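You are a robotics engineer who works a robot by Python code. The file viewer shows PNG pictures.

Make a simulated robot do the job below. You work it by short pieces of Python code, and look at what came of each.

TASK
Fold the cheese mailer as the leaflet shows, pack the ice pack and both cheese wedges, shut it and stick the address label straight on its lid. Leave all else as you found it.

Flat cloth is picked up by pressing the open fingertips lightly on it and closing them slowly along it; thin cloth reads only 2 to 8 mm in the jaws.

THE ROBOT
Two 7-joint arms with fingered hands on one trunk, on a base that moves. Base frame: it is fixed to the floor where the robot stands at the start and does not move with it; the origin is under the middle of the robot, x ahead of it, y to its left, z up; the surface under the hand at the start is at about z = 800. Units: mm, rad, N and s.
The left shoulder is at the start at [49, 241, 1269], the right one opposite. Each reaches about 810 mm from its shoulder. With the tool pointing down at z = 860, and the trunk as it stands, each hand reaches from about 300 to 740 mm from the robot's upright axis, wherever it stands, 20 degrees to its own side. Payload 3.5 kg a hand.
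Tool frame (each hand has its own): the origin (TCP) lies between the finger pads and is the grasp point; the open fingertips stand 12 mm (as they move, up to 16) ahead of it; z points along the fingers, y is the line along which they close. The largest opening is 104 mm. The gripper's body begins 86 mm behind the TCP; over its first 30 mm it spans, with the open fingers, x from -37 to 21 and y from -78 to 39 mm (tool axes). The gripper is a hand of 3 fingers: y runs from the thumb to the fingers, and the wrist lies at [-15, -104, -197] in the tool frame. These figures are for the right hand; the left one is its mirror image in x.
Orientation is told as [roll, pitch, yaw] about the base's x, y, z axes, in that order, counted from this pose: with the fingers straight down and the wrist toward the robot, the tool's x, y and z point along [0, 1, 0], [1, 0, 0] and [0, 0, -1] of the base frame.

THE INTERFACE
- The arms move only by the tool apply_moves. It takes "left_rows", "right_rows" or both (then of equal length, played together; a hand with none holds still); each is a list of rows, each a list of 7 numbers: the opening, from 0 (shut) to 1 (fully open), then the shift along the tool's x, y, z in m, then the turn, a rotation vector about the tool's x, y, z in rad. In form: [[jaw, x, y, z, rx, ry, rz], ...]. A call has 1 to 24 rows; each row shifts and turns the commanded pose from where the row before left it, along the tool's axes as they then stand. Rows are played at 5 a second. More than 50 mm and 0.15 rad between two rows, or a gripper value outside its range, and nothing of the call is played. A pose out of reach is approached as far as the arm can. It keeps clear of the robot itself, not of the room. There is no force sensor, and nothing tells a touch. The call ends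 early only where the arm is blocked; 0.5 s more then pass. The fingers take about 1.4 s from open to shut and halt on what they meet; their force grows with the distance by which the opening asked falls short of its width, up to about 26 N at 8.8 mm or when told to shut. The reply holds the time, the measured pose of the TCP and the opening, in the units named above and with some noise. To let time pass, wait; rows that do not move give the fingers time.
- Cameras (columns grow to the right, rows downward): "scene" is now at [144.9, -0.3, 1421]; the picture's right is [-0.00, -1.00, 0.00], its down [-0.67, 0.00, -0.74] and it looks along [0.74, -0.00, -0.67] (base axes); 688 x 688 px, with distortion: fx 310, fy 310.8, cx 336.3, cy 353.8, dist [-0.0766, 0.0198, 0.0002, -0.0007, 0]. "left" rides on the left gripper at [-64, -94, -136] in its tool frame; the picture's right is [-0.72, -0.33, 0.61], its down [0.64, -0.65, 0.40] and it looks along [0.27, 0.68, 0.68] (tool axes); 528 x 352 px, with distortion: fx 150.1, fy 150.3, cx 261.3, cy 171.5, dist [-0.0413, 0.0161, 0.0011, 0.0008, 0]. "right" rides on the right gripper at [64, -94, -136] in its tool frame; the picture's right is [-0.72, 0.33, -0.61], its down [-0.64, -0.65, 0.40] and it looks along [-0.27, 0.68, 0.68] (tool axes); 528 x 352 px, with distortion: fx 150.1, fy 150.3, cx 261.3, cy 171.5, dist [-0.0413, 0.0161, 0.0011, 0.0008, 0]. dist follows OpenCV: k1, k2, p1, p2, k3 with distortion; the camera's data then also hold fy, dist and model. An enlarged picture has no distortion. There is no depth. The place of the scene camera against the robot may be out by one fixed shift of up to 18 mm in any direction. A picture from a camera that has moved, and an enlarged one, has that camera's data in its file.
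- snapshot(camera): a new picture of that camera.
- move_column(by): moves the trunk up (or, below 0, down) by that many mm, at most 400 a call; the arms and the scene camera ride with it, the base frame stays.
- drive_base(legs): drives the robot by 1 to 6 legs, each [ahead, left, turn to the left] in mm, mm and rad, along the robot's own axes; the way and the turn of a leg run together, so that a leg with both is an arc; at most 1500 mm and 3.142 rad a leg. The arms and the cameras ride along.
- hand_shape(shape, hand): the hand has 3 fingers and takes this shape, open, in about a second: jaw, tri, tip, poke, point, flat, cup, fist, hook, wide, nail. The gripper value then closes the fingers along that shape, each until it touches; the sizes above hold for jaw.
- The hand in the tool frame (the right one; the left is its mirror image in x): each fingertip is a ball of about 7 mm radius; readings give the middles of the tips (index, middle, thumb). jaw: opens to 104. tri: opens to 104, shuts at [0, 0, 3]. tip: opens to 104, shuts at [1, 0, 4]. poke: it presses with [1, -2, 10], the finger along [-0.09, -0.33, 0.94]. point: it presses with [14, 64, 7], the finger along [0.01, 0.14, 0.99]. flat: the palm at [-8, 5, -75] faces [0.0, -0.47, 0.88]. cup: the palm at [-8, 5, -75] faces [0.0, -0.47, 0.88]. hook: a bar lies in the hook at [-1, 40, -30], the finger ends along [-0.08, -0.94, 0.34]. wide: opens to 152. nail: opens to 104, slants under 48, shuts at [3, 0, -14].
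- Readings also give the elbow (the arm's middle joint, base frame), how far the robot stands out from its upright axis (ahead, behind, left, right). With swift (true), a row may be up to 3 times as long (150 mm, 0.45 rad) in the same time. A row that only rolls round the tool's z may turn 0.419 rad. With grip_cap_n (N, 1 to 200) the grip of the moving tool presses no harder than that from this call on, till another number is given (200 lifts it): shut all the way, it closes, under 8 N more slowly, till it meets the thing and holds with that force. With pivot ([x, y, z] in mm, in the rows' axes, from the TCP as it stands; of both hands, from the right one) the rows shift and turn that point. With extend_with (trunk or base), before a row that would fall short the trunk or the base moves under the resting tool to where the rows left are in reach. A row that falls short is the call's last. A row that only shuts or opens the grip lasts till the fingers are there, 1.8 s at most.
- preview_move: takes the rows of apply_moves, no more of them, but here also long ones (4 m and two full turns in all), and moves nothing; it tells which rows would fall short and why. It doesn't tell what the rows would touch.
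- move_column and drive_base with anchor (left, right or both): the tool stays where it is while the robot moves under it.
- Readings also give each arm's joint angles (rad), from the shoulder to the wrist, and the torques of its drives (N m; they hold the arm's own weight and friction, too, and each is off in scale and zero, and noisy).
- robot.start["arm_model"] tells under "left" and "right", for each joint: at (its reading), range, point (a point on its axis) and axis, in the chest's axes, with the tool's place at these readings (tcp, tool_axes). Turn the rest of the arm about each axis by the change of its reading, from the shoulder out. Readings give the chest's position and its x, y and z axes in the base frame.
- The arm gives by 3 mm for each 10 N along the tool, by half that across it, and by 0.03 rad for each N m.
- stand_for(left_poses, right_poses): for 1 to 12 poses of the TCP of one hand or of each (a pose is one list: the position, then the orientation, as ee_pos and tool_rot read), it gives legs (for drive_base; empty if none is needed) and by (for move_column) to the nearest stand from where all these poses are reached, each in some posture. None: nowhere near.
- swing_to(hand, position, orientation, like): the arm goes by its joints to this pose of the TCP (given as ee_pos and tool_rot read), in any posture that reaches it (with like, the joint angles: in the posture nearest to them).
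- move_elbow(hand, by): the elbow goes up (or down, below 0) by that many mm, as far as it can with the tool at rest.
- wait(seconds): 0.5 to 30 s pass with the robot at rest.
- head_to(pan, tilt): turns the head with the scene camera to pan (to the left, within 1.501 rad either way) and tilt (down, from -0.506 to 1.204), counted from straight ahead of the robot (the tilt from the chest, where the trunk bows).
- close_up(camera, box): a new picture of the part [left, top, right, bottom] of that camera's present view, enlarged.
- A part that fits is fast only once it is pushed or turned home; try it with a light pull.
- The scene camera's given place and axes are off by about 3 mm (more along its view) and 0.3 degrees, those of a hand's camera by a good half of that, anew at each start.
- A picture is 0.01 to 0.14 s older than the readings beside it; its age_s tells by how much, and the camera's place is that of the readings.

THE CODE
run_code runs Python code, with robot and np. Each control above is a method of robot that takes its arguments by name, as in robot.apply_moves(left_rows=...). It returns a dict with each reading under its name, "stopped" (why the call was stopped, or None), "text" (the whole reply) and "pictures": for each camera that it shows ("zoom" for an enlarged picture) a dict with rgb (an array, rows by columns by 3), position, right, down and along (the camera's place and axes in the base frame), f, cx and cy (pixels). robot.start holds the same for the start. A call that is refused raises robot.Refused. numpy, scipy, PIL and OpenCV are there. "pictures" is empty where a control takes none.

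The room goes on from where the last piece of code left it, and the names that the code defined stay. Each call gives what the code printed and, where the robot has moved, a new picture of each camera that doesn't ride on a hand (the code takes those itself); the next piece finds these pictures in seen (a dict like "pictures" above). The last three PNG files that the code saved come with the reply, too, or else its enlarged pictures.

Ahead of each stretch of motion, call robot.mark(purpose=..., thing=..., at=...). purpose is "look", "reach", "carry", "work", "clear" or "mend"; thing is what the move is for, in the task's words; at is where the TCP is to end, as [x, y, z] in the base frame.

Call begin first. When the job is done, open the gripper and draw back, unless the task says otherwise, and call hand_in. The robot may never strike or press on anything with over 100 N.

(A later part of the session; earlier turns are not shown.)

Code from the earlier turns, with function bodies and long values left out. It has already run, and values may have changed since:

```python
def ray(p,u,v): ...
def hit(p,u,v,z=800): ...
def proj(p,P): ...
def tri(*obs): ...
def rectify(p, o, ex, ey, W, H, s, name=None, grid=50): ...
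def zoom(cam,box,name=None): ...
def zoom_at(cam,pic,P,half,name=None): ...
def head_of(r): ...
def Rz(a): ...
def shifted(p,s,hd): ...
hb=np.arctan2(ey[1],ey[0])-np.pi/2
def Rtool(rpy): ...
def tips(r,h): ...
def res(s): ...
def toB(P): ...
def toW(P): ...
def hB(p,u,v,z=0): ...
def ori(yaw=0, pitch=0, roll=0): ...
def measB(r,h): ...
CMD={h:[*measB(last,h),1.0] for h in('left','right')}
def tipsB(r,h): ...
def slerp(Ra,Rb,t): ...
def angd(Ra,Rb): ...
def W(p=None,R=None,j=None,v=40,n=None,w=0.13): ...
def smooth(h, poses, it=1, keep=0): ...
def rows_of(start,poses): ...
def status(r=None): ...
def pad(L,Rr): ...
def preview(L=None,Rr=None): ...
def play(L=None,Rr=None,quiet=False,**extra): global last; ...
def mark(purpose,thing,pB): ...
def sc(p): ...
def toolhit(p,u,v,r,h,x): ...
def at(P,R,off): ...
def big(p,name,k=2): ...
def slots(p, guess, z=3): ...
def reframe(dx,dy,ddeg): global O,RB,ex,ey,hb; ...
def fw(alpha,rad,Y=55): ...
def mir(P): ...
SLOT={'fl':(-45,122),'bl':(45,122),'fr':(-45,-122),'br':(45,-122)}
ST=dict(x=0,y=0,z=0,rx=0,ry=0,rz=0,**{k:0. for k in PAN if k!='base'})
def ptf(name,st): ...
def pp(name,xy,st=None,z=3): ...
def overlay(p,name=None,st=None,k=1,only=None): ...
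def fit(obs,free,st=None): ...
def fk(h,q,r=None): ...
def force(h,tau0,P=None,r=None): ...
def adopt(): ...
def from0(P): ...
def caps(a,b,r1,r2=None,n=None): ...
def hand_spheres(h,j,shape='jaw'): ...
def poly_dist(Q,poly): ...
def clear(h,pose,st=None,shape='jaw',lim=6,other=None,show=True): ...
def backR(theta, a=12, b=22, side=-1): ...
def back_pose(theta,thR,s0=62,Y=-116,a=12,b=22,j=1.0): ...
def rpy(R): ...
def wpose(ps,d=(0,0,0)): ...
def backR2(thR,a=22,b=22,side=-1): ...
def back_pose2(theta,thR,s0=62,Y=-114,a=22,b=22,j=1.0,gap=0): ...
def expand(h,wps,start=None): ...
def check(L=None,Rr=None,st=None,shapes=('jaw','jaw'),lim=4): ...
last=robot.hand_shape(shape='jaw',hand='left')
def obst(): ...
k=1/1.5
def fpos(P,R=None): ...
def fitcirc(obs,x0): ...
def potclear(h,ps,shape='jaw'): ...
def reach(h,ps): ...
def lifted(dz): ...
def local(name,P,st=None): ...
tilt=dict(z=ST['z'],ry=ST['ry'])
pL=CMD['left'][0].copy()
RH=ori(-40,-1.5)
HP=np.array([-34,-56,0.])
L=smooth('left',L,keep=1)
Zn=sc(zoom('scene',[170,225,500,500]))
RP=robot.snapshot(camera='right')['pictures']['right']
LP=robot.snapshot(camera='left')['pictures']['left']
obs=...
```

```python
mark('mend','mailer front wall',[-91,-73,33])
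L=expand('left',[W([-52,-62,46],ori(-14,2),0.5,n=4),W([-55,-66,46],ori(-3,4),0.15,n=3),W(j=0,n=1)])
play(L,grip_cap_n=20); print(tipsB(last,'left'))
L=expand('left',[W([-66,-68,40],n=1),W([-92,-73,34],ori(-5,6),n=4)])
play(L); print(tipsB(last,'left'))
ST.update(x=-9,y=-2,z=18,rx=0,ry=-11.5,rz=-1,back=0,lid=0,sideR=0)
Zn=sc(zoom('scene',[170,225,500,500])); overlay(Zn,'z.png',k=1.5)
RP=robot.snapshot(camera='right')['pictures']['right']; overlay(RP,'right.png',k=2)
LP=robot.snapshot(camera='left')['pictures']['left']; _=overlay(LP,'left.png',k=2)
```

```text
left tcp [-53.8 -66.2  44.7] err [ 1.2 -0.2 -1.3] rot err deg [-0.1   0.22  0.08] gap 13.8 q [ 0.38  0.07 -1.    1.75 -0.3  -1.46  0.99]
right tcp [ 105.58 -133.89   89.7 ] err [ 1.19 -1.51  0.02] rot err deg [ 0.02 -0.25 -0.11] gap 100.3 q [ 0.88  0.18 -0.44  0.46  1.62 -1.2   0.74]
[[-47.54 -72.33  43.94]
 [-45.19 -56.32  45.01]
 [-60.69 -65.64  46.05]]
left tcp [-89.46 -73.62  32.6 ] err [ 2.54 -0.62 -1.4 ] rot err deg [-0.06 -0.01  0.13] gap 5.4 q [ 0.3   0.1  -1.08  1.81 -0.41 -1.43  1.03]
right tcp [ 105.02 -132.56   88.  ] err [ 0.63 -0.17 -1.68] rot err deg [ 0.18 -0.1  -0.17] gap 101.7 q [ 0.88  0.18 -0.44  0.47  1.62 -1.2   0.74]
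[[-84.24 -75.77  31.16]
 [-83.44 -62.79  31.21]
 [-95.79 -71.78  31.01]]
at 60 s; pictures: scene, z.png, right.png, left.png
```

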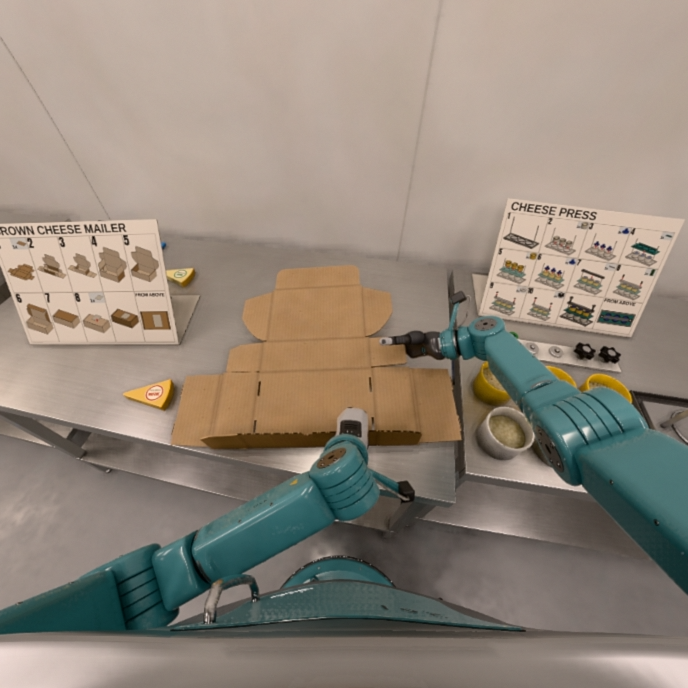

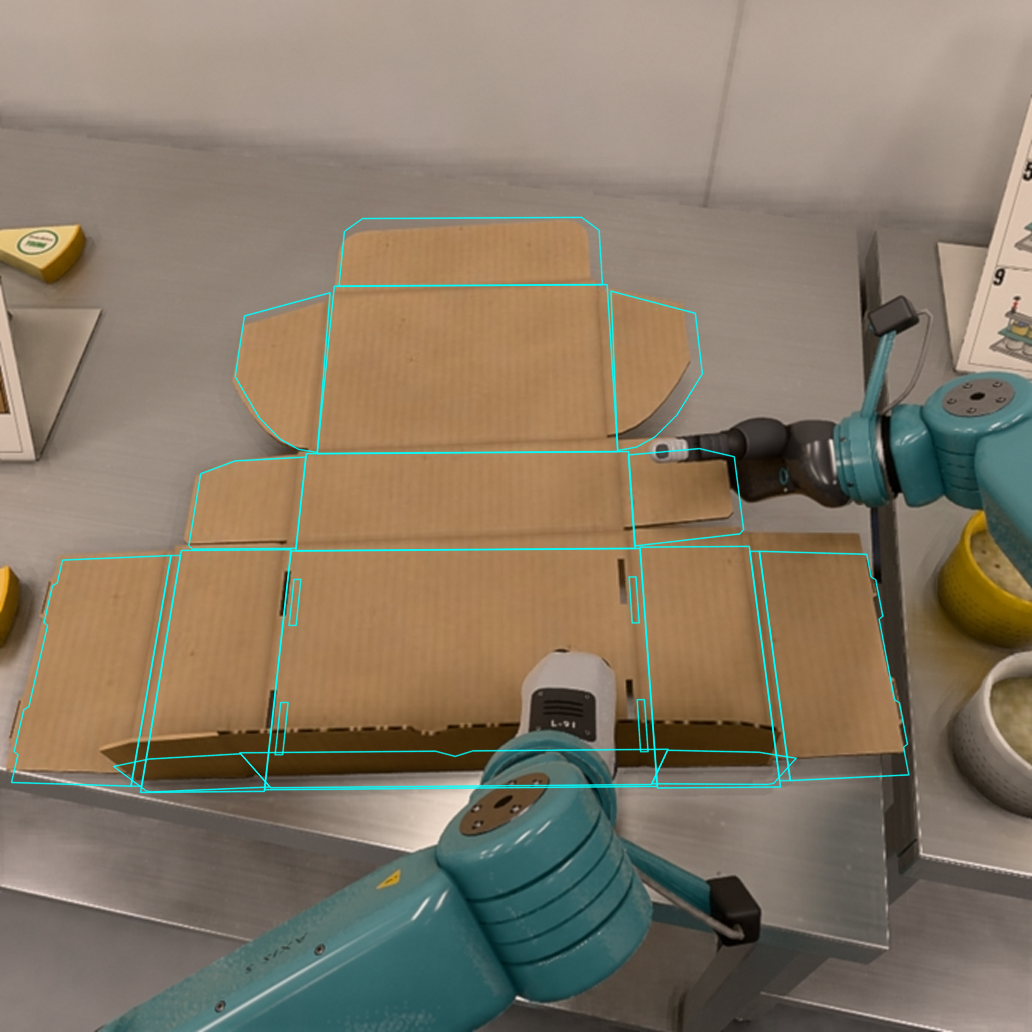

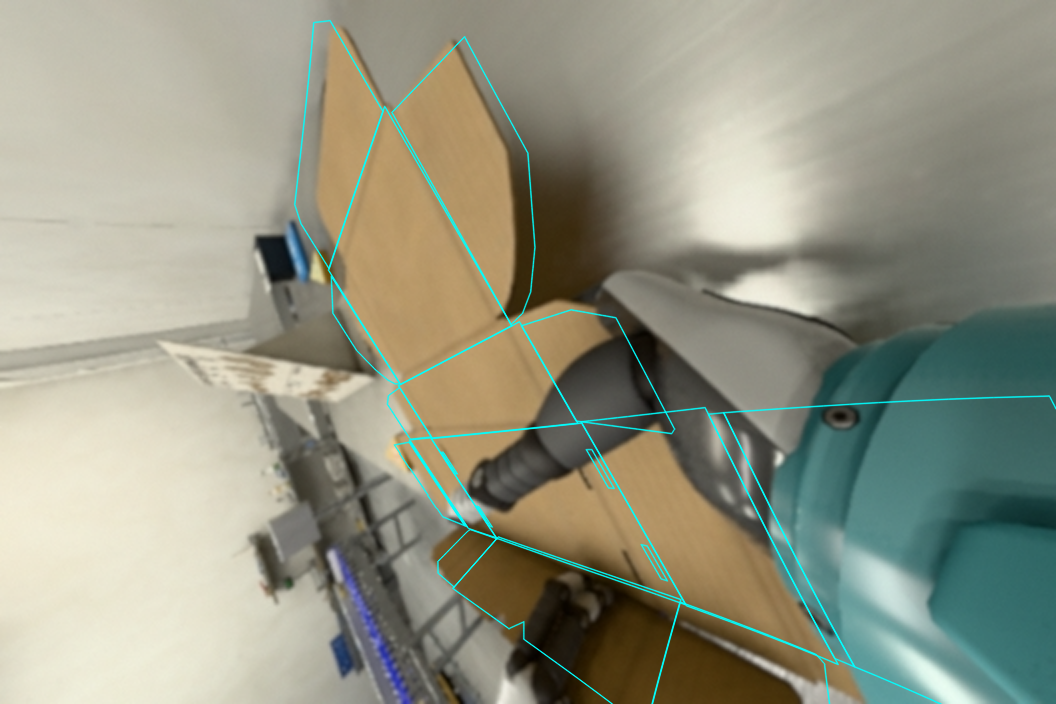

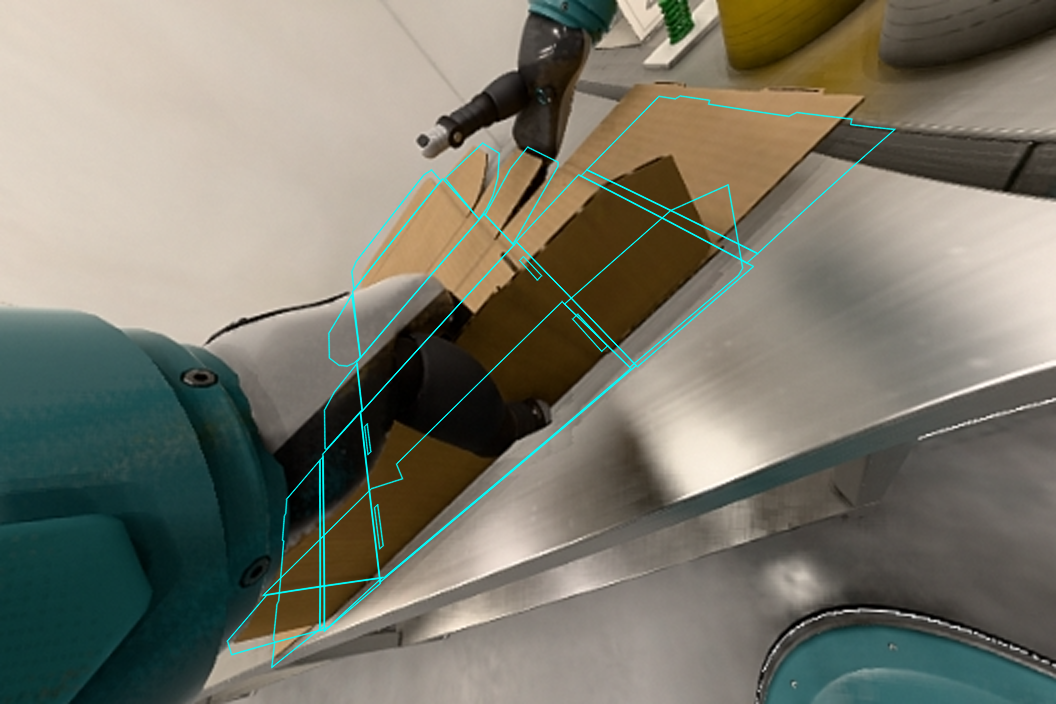

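```python
obs=[(Zn,(9*k,770*k),'inL',(-79,296)),(Zn,(57*k,555*k),'inL',(79,296)),(Zn,(905*k,752*k),'inR',(-79,-296)),(Zn,(860*k,535*k),'inR',(79,-296)),(Zn,(331*k,294*k),'lid',(331,117)),(Zn,(598*k,284*k),'lid',(331,-117)),(Zn,(622*k,581*k),'base',SLOT['br']),(Zn,(285*k,593*k),'base',SLOT['bl']),
(Zn,(625*k,528*k),'base',(86,-127)),(Zn,(287*k,541*k),'base',(86,127)),(Zn,(732*k,517*k),'beR',(88,-204)),
(RP,(455/2,40/2),'wingR',(300,-190)),(RP,(560/2,298/2),'beR',(161,-180)),(RP,(630/2,566/2),'base',SLOT['fr']),
(LP,(510/2,262/2),'base',SLOT['br']),(LP,(863/2,97/2),'inR',(-79,-296)),(LP,(635/2,84/2),'inR',(79,-296)),(LP,(545/2,162/2),'beR',(88,-204)),(LP,(497/2,237/2),'base',(86,-127))]
fit(obs,['x','y','z','rx','ry','rz','back','lid','beR'])
fit([(LP,(672/2,156/2),'feR',(-148,-205)),(Zn,(100*k,748*k),'feL',(-148,205)),(Zn,(781*k,733*k),'feR',(-148,-205))],['front'])
overlay(Zn,'z.png',k=1.5); overlay(LP,'left.png',k=2)
print(local('back',tipsB(last,'right')[:2])); print(local('front',tipsB(last,'left'))); clear('right',[*measB(last,'right'),1.0]); print(pp('base',[(-85,129),(-85,-129),(85,129),(85,-129)],z=0))
```

```text
{'x': -1.6, 'y': 6.1, 'z': 25.7, 'rx': -2.9, 'ry': -9.9, 'rz': -1.1, 'back': -6.8, 'lid': 6.0, 'beR': 7.8} res [1.37 2.17 0.96 2.04 0.71 1.48 0.79 1.59 1.71 2.23 0.25 0.39 2.2  1.5  0.61 1.82 2.14 1.06 1.61]
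{'front': 95.8} res [2.48 0.62 0.74]
[[ 141.13 -124.01    0.21]
 [ 130.38 -126.66  -17.11]]
[[-99.03 -84.26   6.12]
 [-99.7  -71.29   6.61]
 [-99.9  -80.58  -5.5 ]]
{'index-beR': -5.1, 'palm-beR': -2.2, 'itip-back': 2.0, 'itip-beR': 2.0, 'index-back': 3.6}
[[ -81.81  136.44    4.68]
 [ -88.84 -121.13   17.62]
 [  85.66  133.34   33.77]
 [  78.63 -124.24   46.71]]
at 60 s; pictures: z.png, left.png
```

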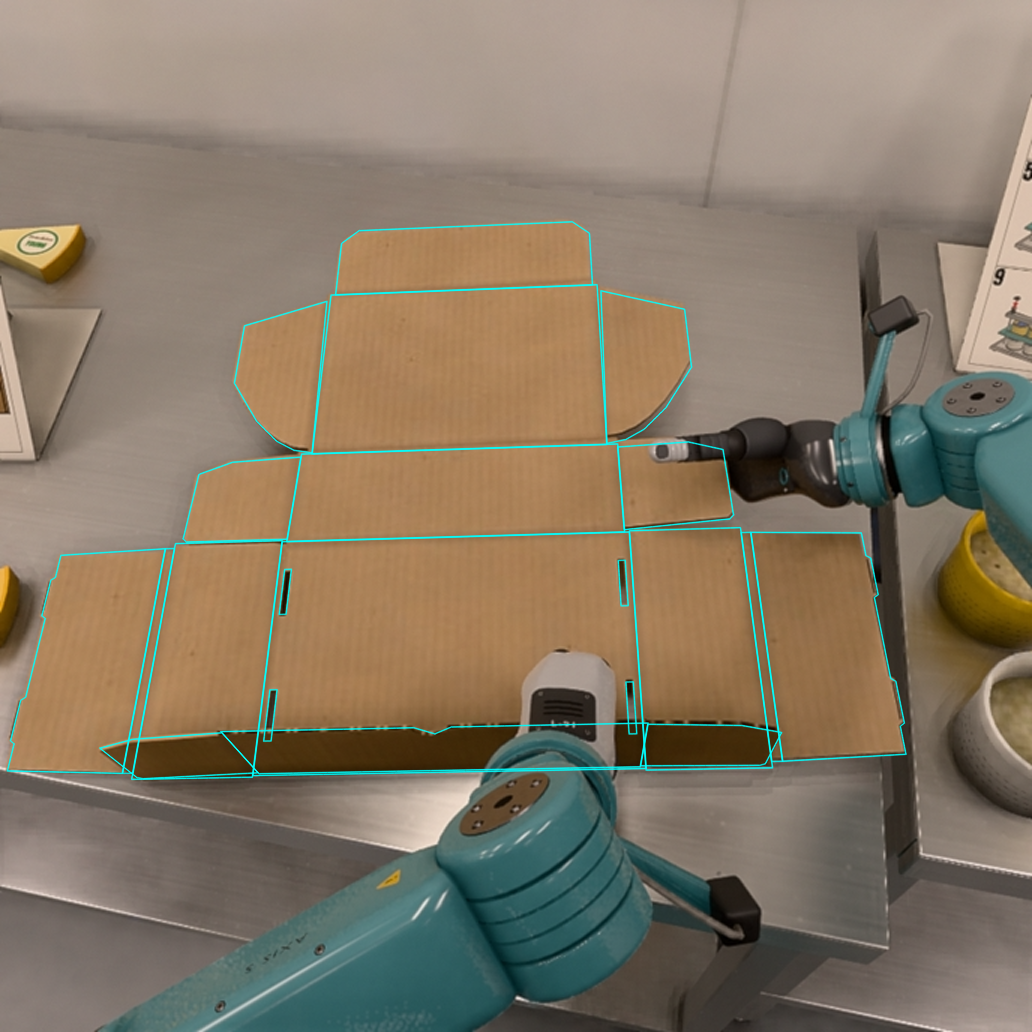

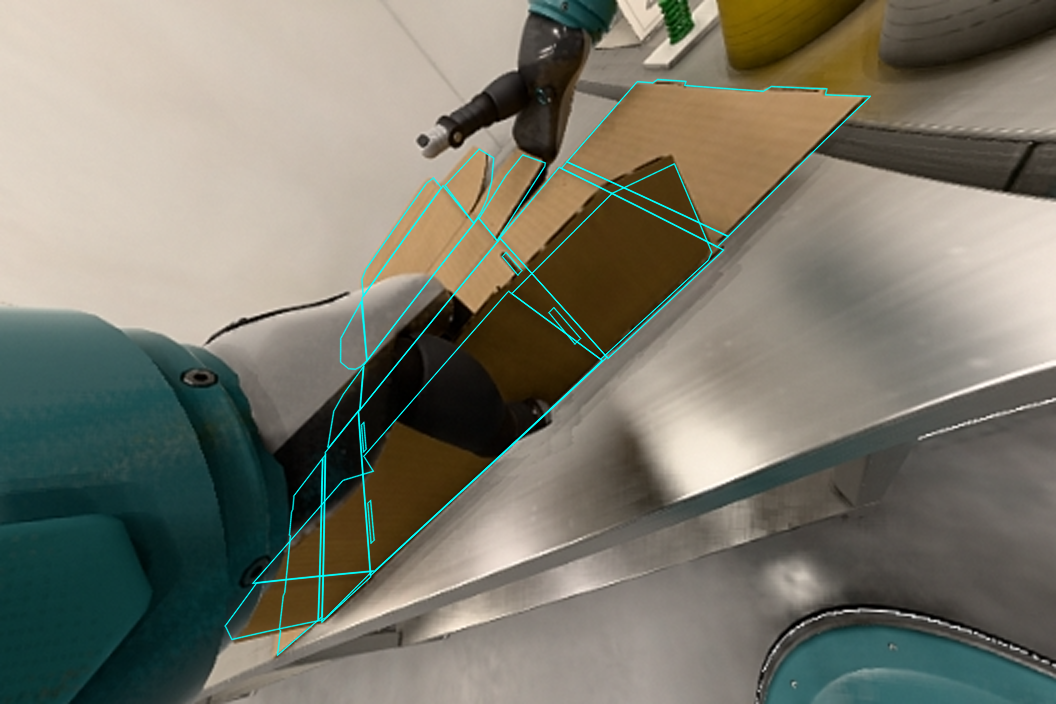

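```python
RH=ori(-22,-2); HP=np.array([-72,-76,0.])
mark('work','mailer back wall',HP+[0,0,9])
L=expand('left',[W([-90,-78,21],ori(-6,5),n=2),W([-86,-78,24],j=0.2,n=2),W(HP+[0,0,32],RH,1.0,n=6),W(n=1),W(HP+[0,0,22],n=2),W(HP+[0,0,9],n=4)])
R0_=CMD['right']; Rr=expand('right',[W(n=11),W(R0_[0]+[-7,0,-1],n=6)])
play(L,Rr,grip_cap_n=200); print(tipsB(last,'left'),tipsB(last,'right')); print(last['left_joint torques'],last['right_joint torques'])
ST.update(x=0,y=2,z=0,rx=0,ry=0,rz=-1,back=45,lid=0,beR=12,front=95)
Zn=sc(zoom('scene',[170,205,500,500])); overlay(Zn,'z.png',k=1.5)
RP=robot.snapshot(camera='right')['pictures']['right']; overlay(RP,'right.png',k=2)
LP=robot.snapshot(camera='left')['pictures']['left']; _=overlay(LP,'left.png',k=2)
```

```text
left tcp [-69.25 -79.2   21.6 ] err [ 2.75 -3.2  12.6 ] rot err deg [-0.91 -3.02  0.06] gap 102.2 q [ 0.42  0.15 -1.05  1.74 -0.07 -1.27  0.76]
right tcp [  99.75 -133.96   86.2 ] err [ 2.36 -1.58 -2.48] rot err deg [-0.39 -0.45 -0.69] gap 101.8 q [ 0.83  0.21 -0.44  0.57  1.61 -1.18  0.79]
[[ -18.74 -105.67   20.31]
 [  -9.7   -90.23   19.25]
 [-123.87  -57.52   19.12]] [[ 135.2  -126.19   40.37]
 [ 120.56 -125.53   29.45]
 [  69.65 -137.14  136.54]]
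[0.81, 1.38, -0.02, -3.39, 1.21, -0.53, 0.1] [14.01, -2.94, 1.46, 6.29, 1.71, -2.58, -0.27]
at 64 s; pictures: scene, z.png, right.png, left.png
```

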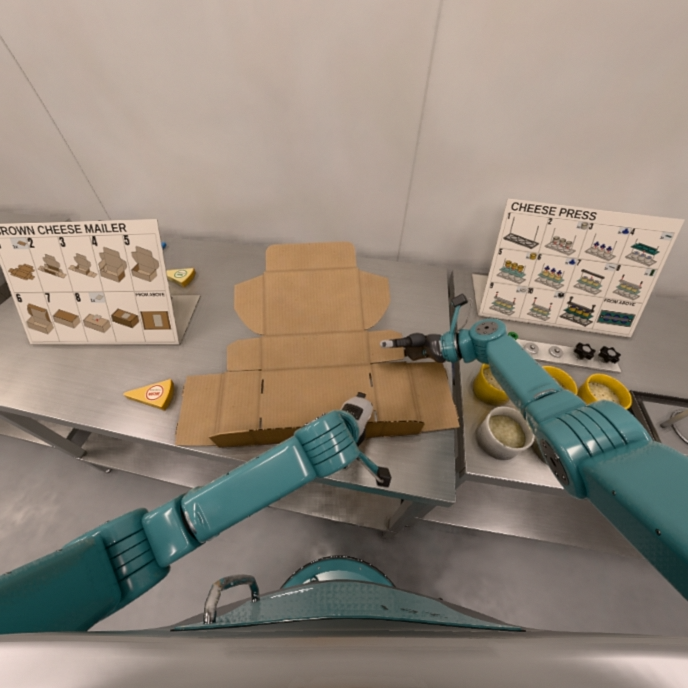

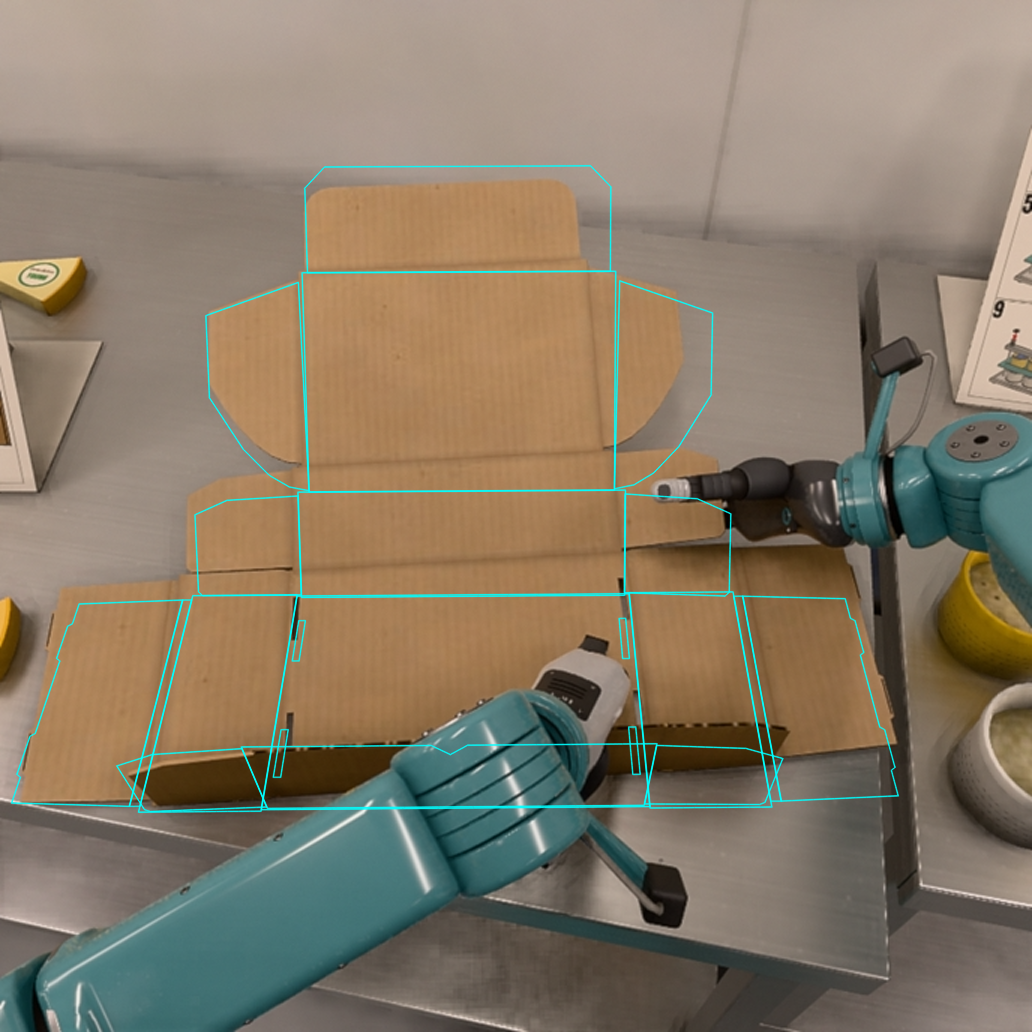

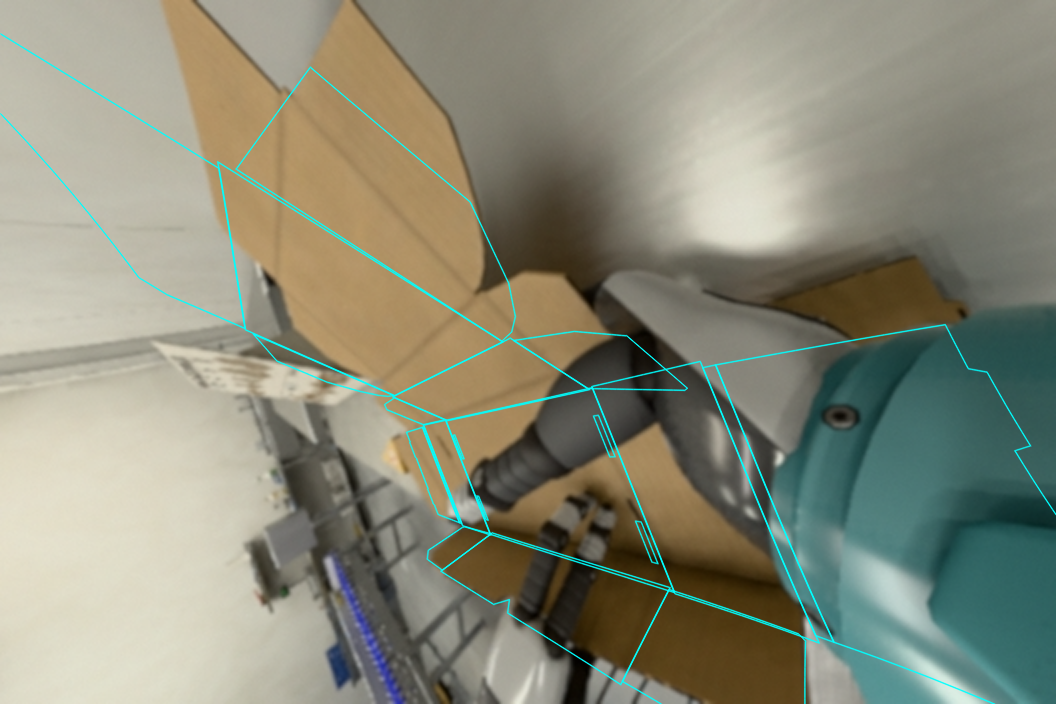

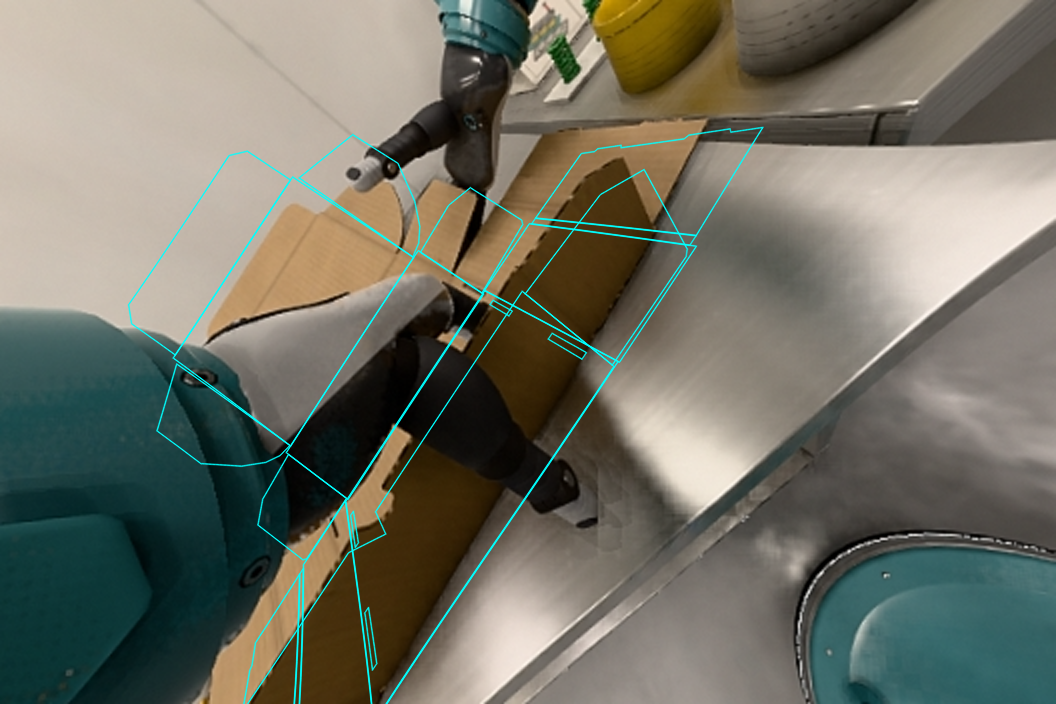

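```python
obs=[(Zn,(12*k,801*k),'inL',(-79,296)),(Zn,(61*k,587*k),'inL',(79,296)),(Zn,(897*k,743*k),'inR',(-79,-296)),(Zn,(845*k,546*k),'inR',(79,-296)),(Zn,(303*k,271*k),'lid',(331,117)),(Zn,(585*k,258*k),'lid',(331,-117)),(Zn,(622.5*k,598*k),'base',SLOT['br']),(Zn,(295*k,617*k),'base',SLOT['bl']),
(Zn,(622*k,549*k),'base',(86,-127)),(Zn,(295*k,568*k),'base',(86,127)),(Zn,(724*k,535*k),'beR',(88,-204)),(Zn,(303*k,465*k),'lid',(168,117)),(Zn,(603*k,447*k),'lid',(168,-117)),
(RP,(284/2,88/2),'lid',(331,-117)),(RP,(565/2,273/2),'beR',(150,-205)),(RP,(637/2,513/2),'base',SLOT['fr']),(RP,(917/2,258/2),'inR',(79,-296)),(RP,(478/2,293/2),'back',(167,-121)),
(LP,(707/2,120/2),'inR',(-79,-296)),(LP,(543/2,134/2),'inR',(79,-296)),(LP,(477/2,194/2),'beR',(88,-204)),(LP,(455/2,272/2),'base',(86,-127))]
fit(obs,['x','y','z','rx','ry','rz','back','lid','beR','sideR'])
overlay(Zn,'z.png',k=1.5); overlay(LP,'left.png',k=2); overlay(RP,'right.png',k=2)
print(local('back',tipsB(last,'right')[:2])); print(local('base',tipsB(last,'left'))); clear('right',[*measB(last,'right'),1.0]); clear('left',[*measB(last,'left'),1.0]); print(pp('base',[(-85,129),(-85,-129),(85,129),(85,-129)],z=0))
print(force('left',[7.6,-1.2,2.0,4.4,-0.1,0.45,0.04],tipsB(last,'left')[:2].mean(0)))
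```

```text
{'x': 15.6, 'y': -1.5, 'z': 13.7, 'rx': 0.8, 'ry': -8.6, 'rz': 2.5, 'back': 17.2, 'lid': -0.2, 'beR': 21.3, 'sideR': 2.5} res [4.39 0.49 1.14 2.9  0.91 3.1  1.06 0.85 1.52 2.98 0.87 2.13 1.84 1.03 3.77 3.96 1.49 1.27 1.63 0.4  2.74 2.74]
[[ 118.19 -129.58    1.24]
 [ 100.29 -128.4    -2.25]]
[[ -37.42 -102.4    13.68]
 [ -27.98  -87.39   10.99]
 [-139.39  -49.57   27.15]]
{'itip-beR': -6.4, 'mtip-beR': -4.9, 'index-beR': -4.6, 'itip-back': -4.4, 'mtip-back': -4.0, 'middle-beR': -2.4, 'index-back': 1.1, 'middle-back': 1.8, 'palm-beR': 3.1, 'palm-topR': 5.7, 'palm-inR': 5.8, 'middle-sideR': 6.0}
{'mtip-base': 0.7, 'itip-base': 2.4}
[[ -74.16  123.71    2.7 ]
 [ -62.52 -134.01   -0.66]
 [  93.78  130.96   28.03]
 [ 105.42 -126.75   24.67]]
(array([  8.05,  -6.78, -23.07]), array([ 1.15,  0.83, -0.34,  0.16,  0.28,  0.02, -0.17]))
at 64 s; pictures: z.png, left.png, right.png
```

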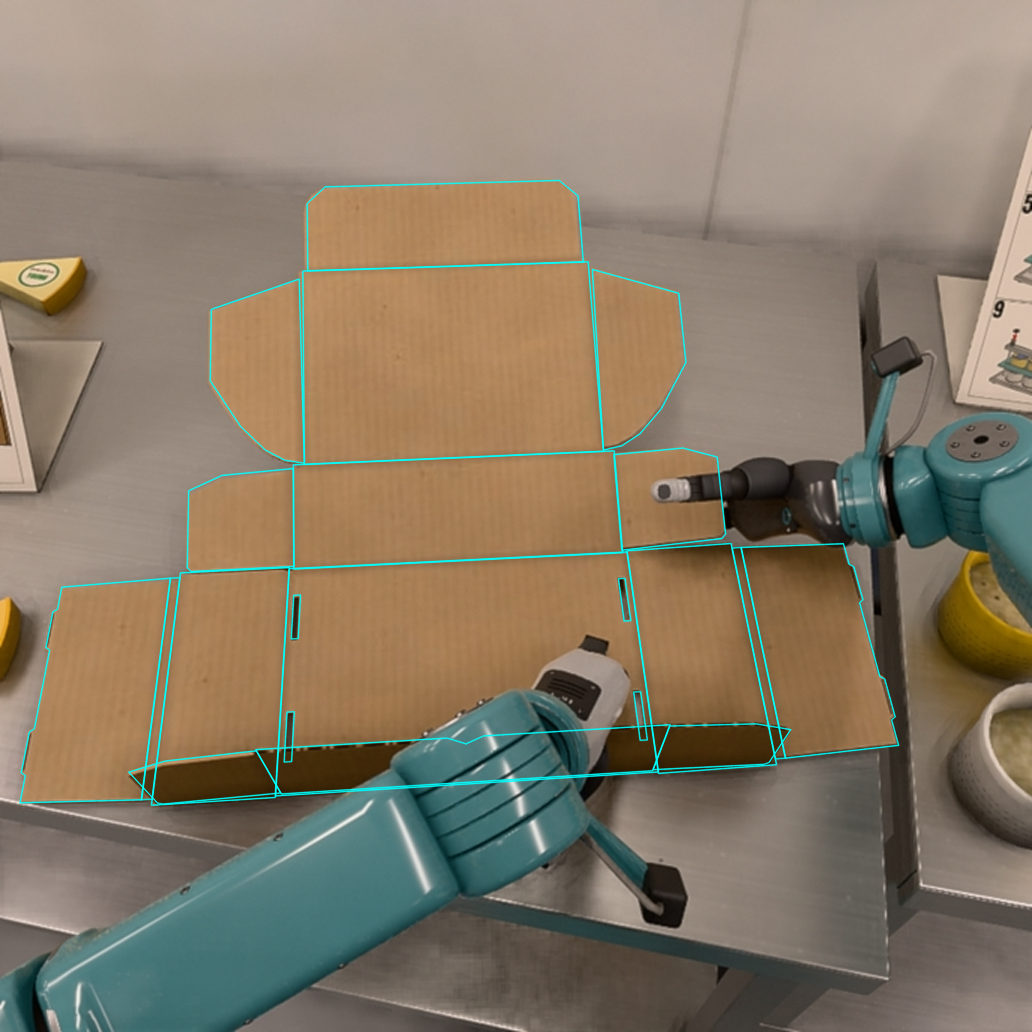

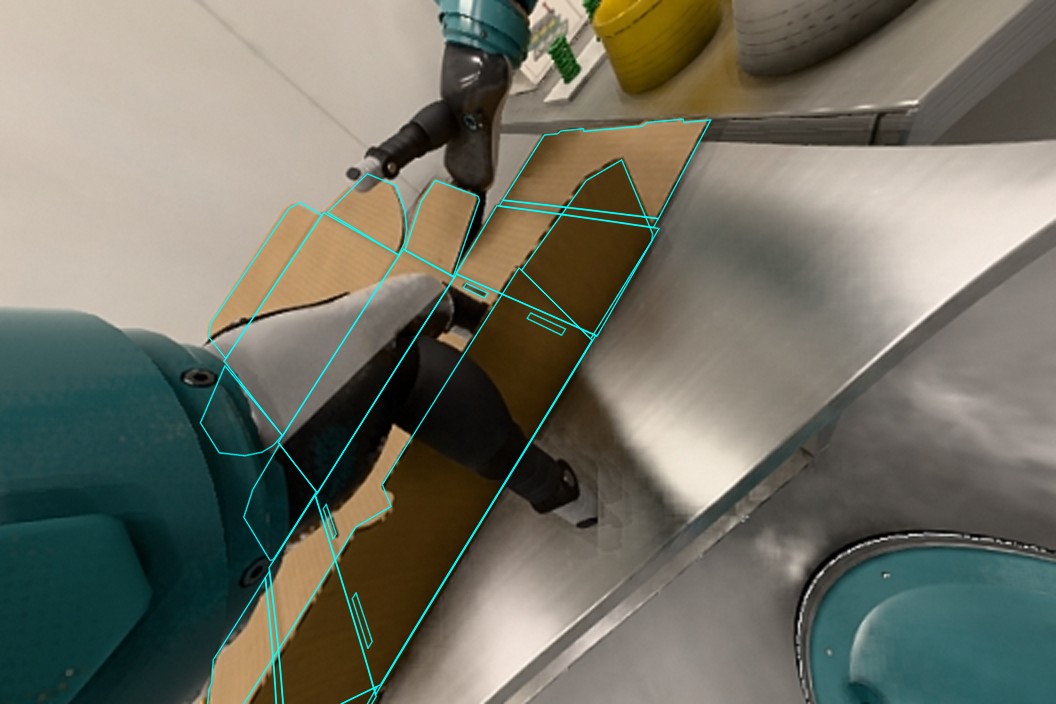

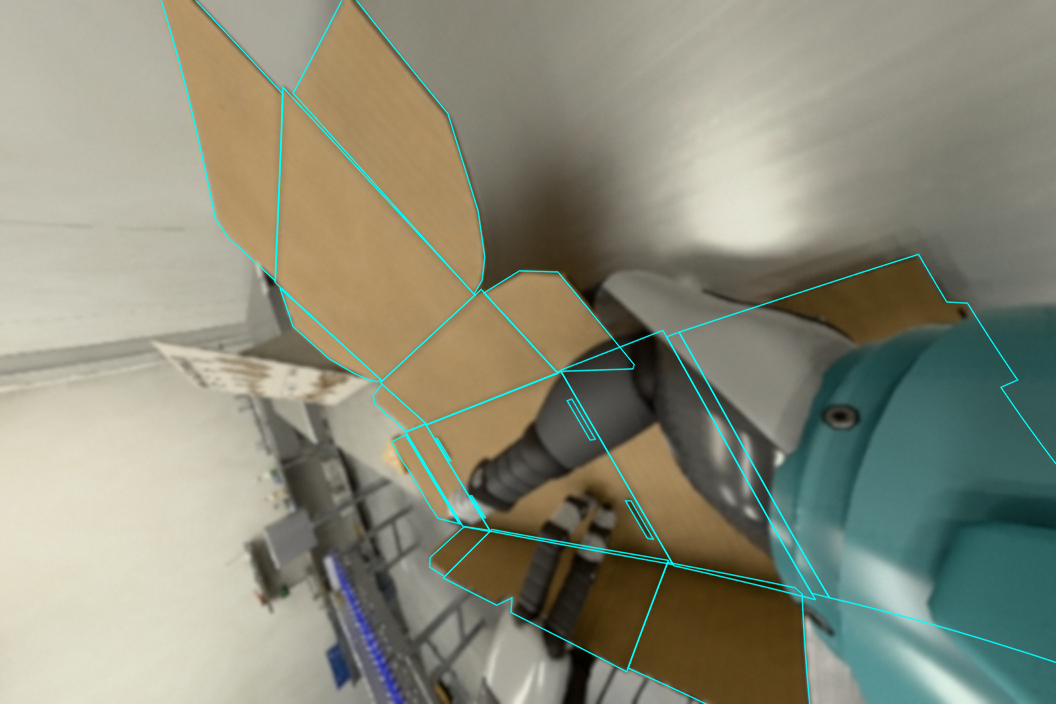

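```python
RH=ori(-22,-3.5)
mark('mend','mailer back wall',HP+[-25,0,8])
L=expand('left',[W(HP+[-6,1,12],n=1),W(HP+[-26,0,11],RH,n=5),W(HP+[-26,0,8.5],n=2)])
R0_=CMD['right']; Rr=expand('right',[W(n=1),W(R0_[0]+[0,7,0],n=5),W(n=2)])
play(L,Rr); print(tipsB(last,'left'),tipsB(last,'right')); print(last['left_joint torques'],last['right_joint torques'])
ST.update(x=-7,y=-1,z=0,rx=0,ry=0,rz=2.5,back=42,lid=0,beR=12,front=95,sideR=0)
Zn=sc(zoom('scene',[170,205,500,500])); overlay(Zn,'z.png',k=1.5)
RP=robot.snapshot(camera='right')['pictures']['right']; overlay(RP,'right.png',k=2)
LP=robot.snapshot(camera='left')['pictures']['left']; _=overlay(LP,'left.png',k=2)
```

```text
left tcp [-88.39 -79.03  21.7 ] err [ 9.61 -3.03 13.2 ] rot err deg [-1.06 -3.72  0.23] gap 98.6 q [ 0.38  0.16 -1.06  1.79 -0.1  -1.31  0.77]
right tcp [  96.96 -126.44   85.7 ] err [-0.43 -1.06 -2.98] rot err deg [-0.18  0.17 -0.14] gap 100.9 q [ 0.82  0.2  -0.45  0.59  1.6  -1.18  0.81]
[[ -37.82 -105.34   19.6 ]
 [ -24.53  -93.09   19.66]
 [-143.09  -57.5    20.05]] [[ 126.03 -116.48   42.96]
 [ 116.83 -117.27   29.7 ]
 [  67.44 -130.09  136.35]]
[-4.42, 0.58, -3.87, -3.84, 3.77, -2.22, -0.06] [18.76, -2.24, 2.68, 7.86, 2.34, -0.5, -0.16]
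at 66 s; pictures: scene, z.png, right.png, left.png
```

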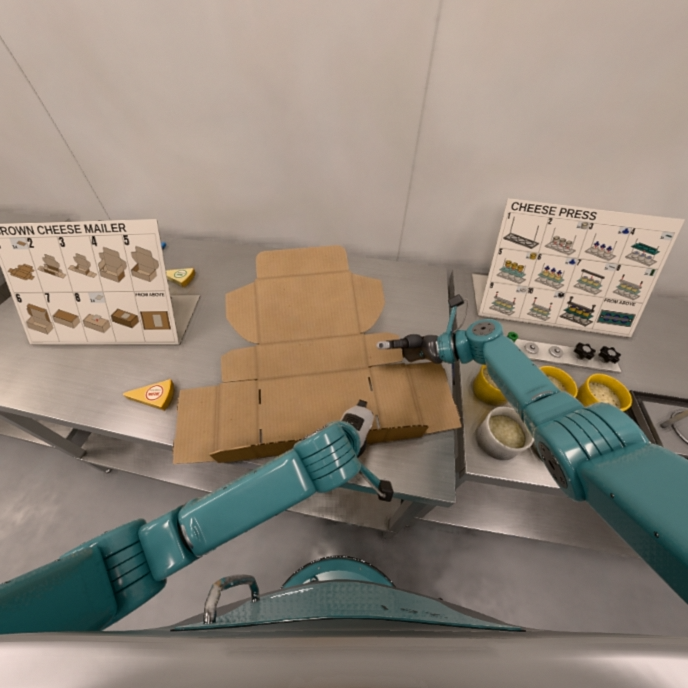

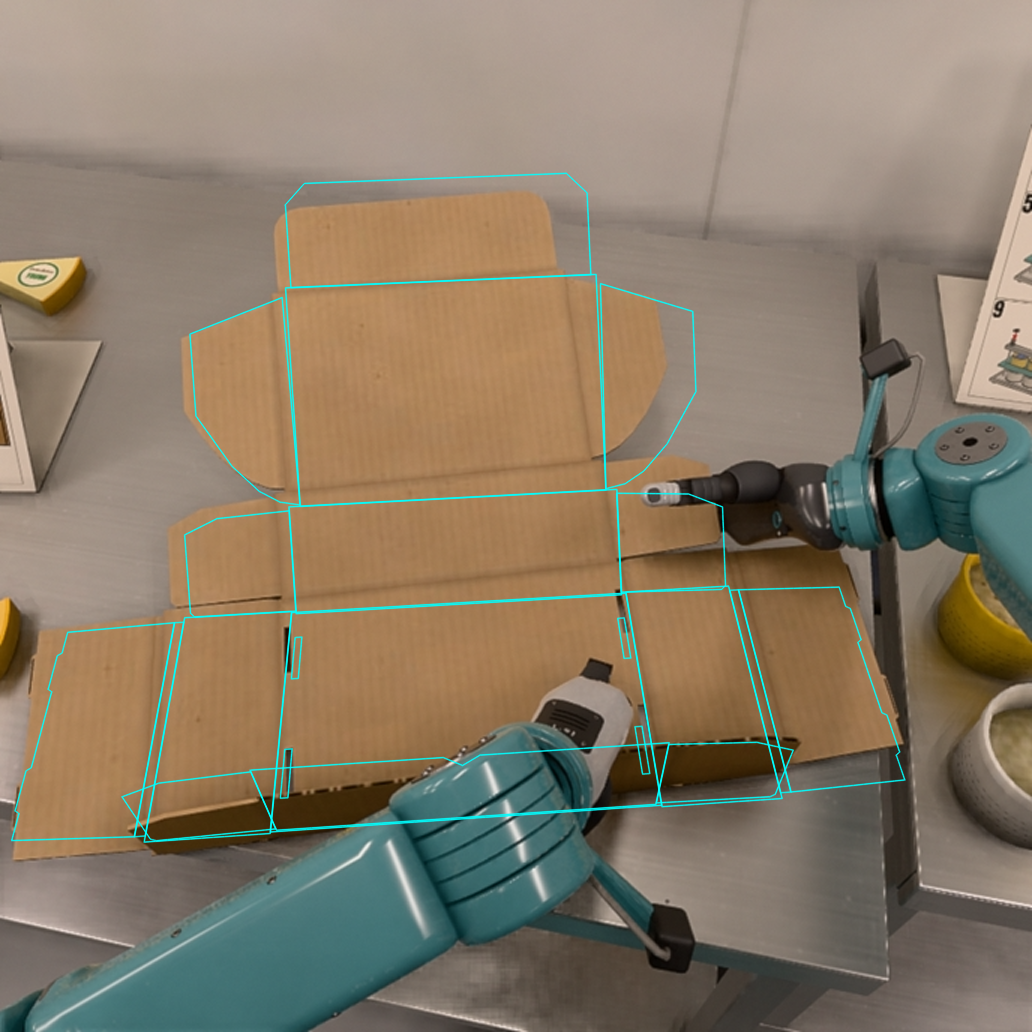

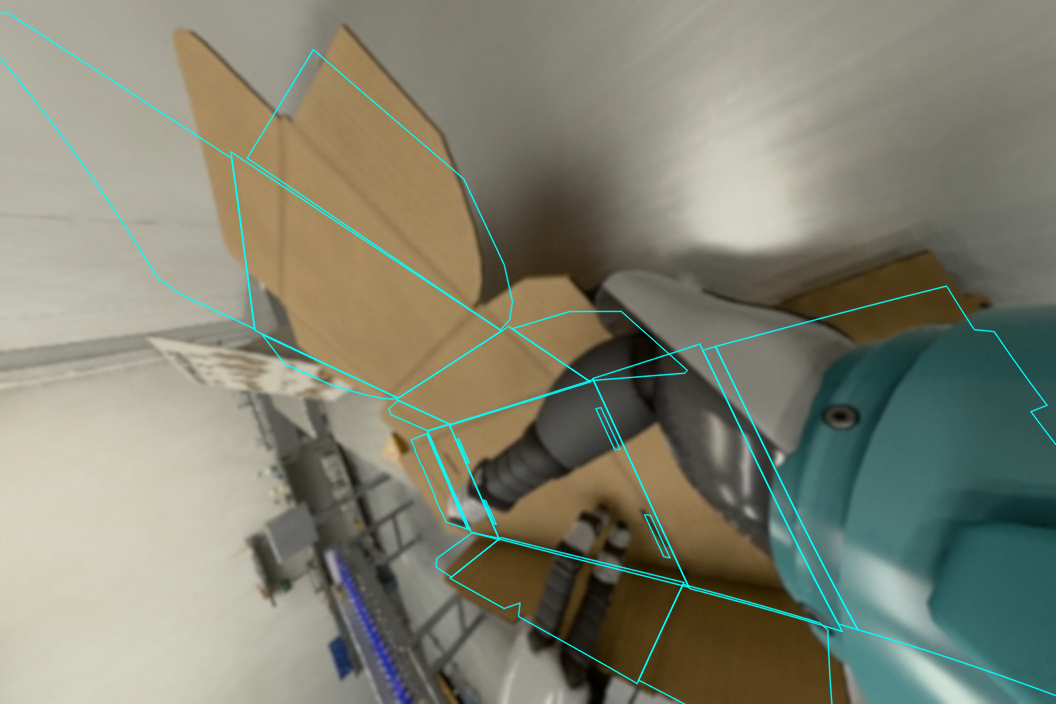

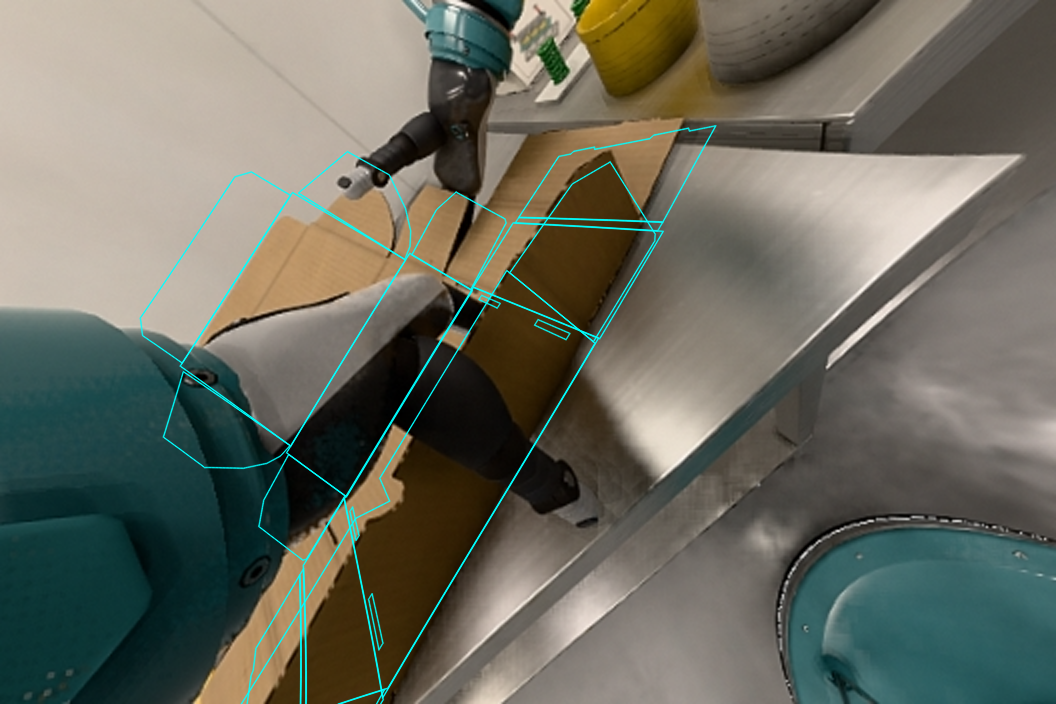

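```python
mark('mend','mailer back wall',[-86,-72,24])
L=expand('left',[W([-91,-77,16],n=2),W([-86,-75,24],n=2),W([-86,-70,24],n=2)])
R0_=CMD['right']; Rr=expand('right',[W(n=3),W(R0_[0]+[0,-9,0],n=3)])
play(L,Rr)
last=robot.move_column(by=-60,anchor='both'); print(last['stopped']); status(); print(tipsB(last,'left'),tipsB(last,'right')); print(last['left_joint torques'],last['right_joint torques'])
ST.update(x=8,y=0,z=18,rx=0,ry=-11,rz=1,back=3,lid=0,beR=15,front=95,sideR=0)
Zn=sc(zoom('scene',[150,180,520,500])); overlay(Zn,'z.png',k=1.5)
RP=robot.snapshot(camera='right')['pictures']['right']; overlay(RP,'right.png',k=2)
LP=robot.snapshot(camera='left')['pictures']['left']; _=overlay(LP,'left.png',k=2)
```

```text
left tcp [-84.3  -74.54  28.9 ] err [ 1.7  -4.54  4.9 ] rot err deg [-0.63 -0.92 -0.9 ] gap 96.2 q [ 0.43  0.17 -1.05  1.79 -0.01 -1.35  0.74]
right tcp [  98.2  -134.48   89.  ] err [ 0.81 -0.1   0.32] rot err deg [ 0.12 -0.29  0.03] gap 100.2 q [ 0.82  0.21 -0.44  0.58  1.61 -1.19  0.79]
None
left tcp [-84.88 -70.91  26.6 ] err [ 1.12 -0.91  2.6 ] rot err deg [-0.18 -1.05 -0.18] gap 103.1 q [ 0.49  0.16 -1.03  1.99  0.01 -1.58  0.72]
right tcp [  99.3  -135.71   88.8 ] err [ 1.91 -1.32  0.12] rot err deg [-0.06 -0.44 -0.2 ] gap 101.1 q [ 0.75  0.36 -0.49  1.06  1.6  -1.18  1.13]
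[[ -34.66  -97.51   21.74]
 [ -24.91  -82.47   20.57]
 [-139.44  -49.     27.83]] [[ 128.96 -125.44   47.91]
 [ 119.78 -126.44   33.04]
 [  69.24 -139.44  139.12]]
[4.98, -1.99, 1.8, 0.76, -0.25, 0.19, 0.08] [13.31, -0.03, 2.82, 6.04, 1.39, -0.5, -0.23]
at 69 s; pictures: scene, z.png, right.png, left.png
```

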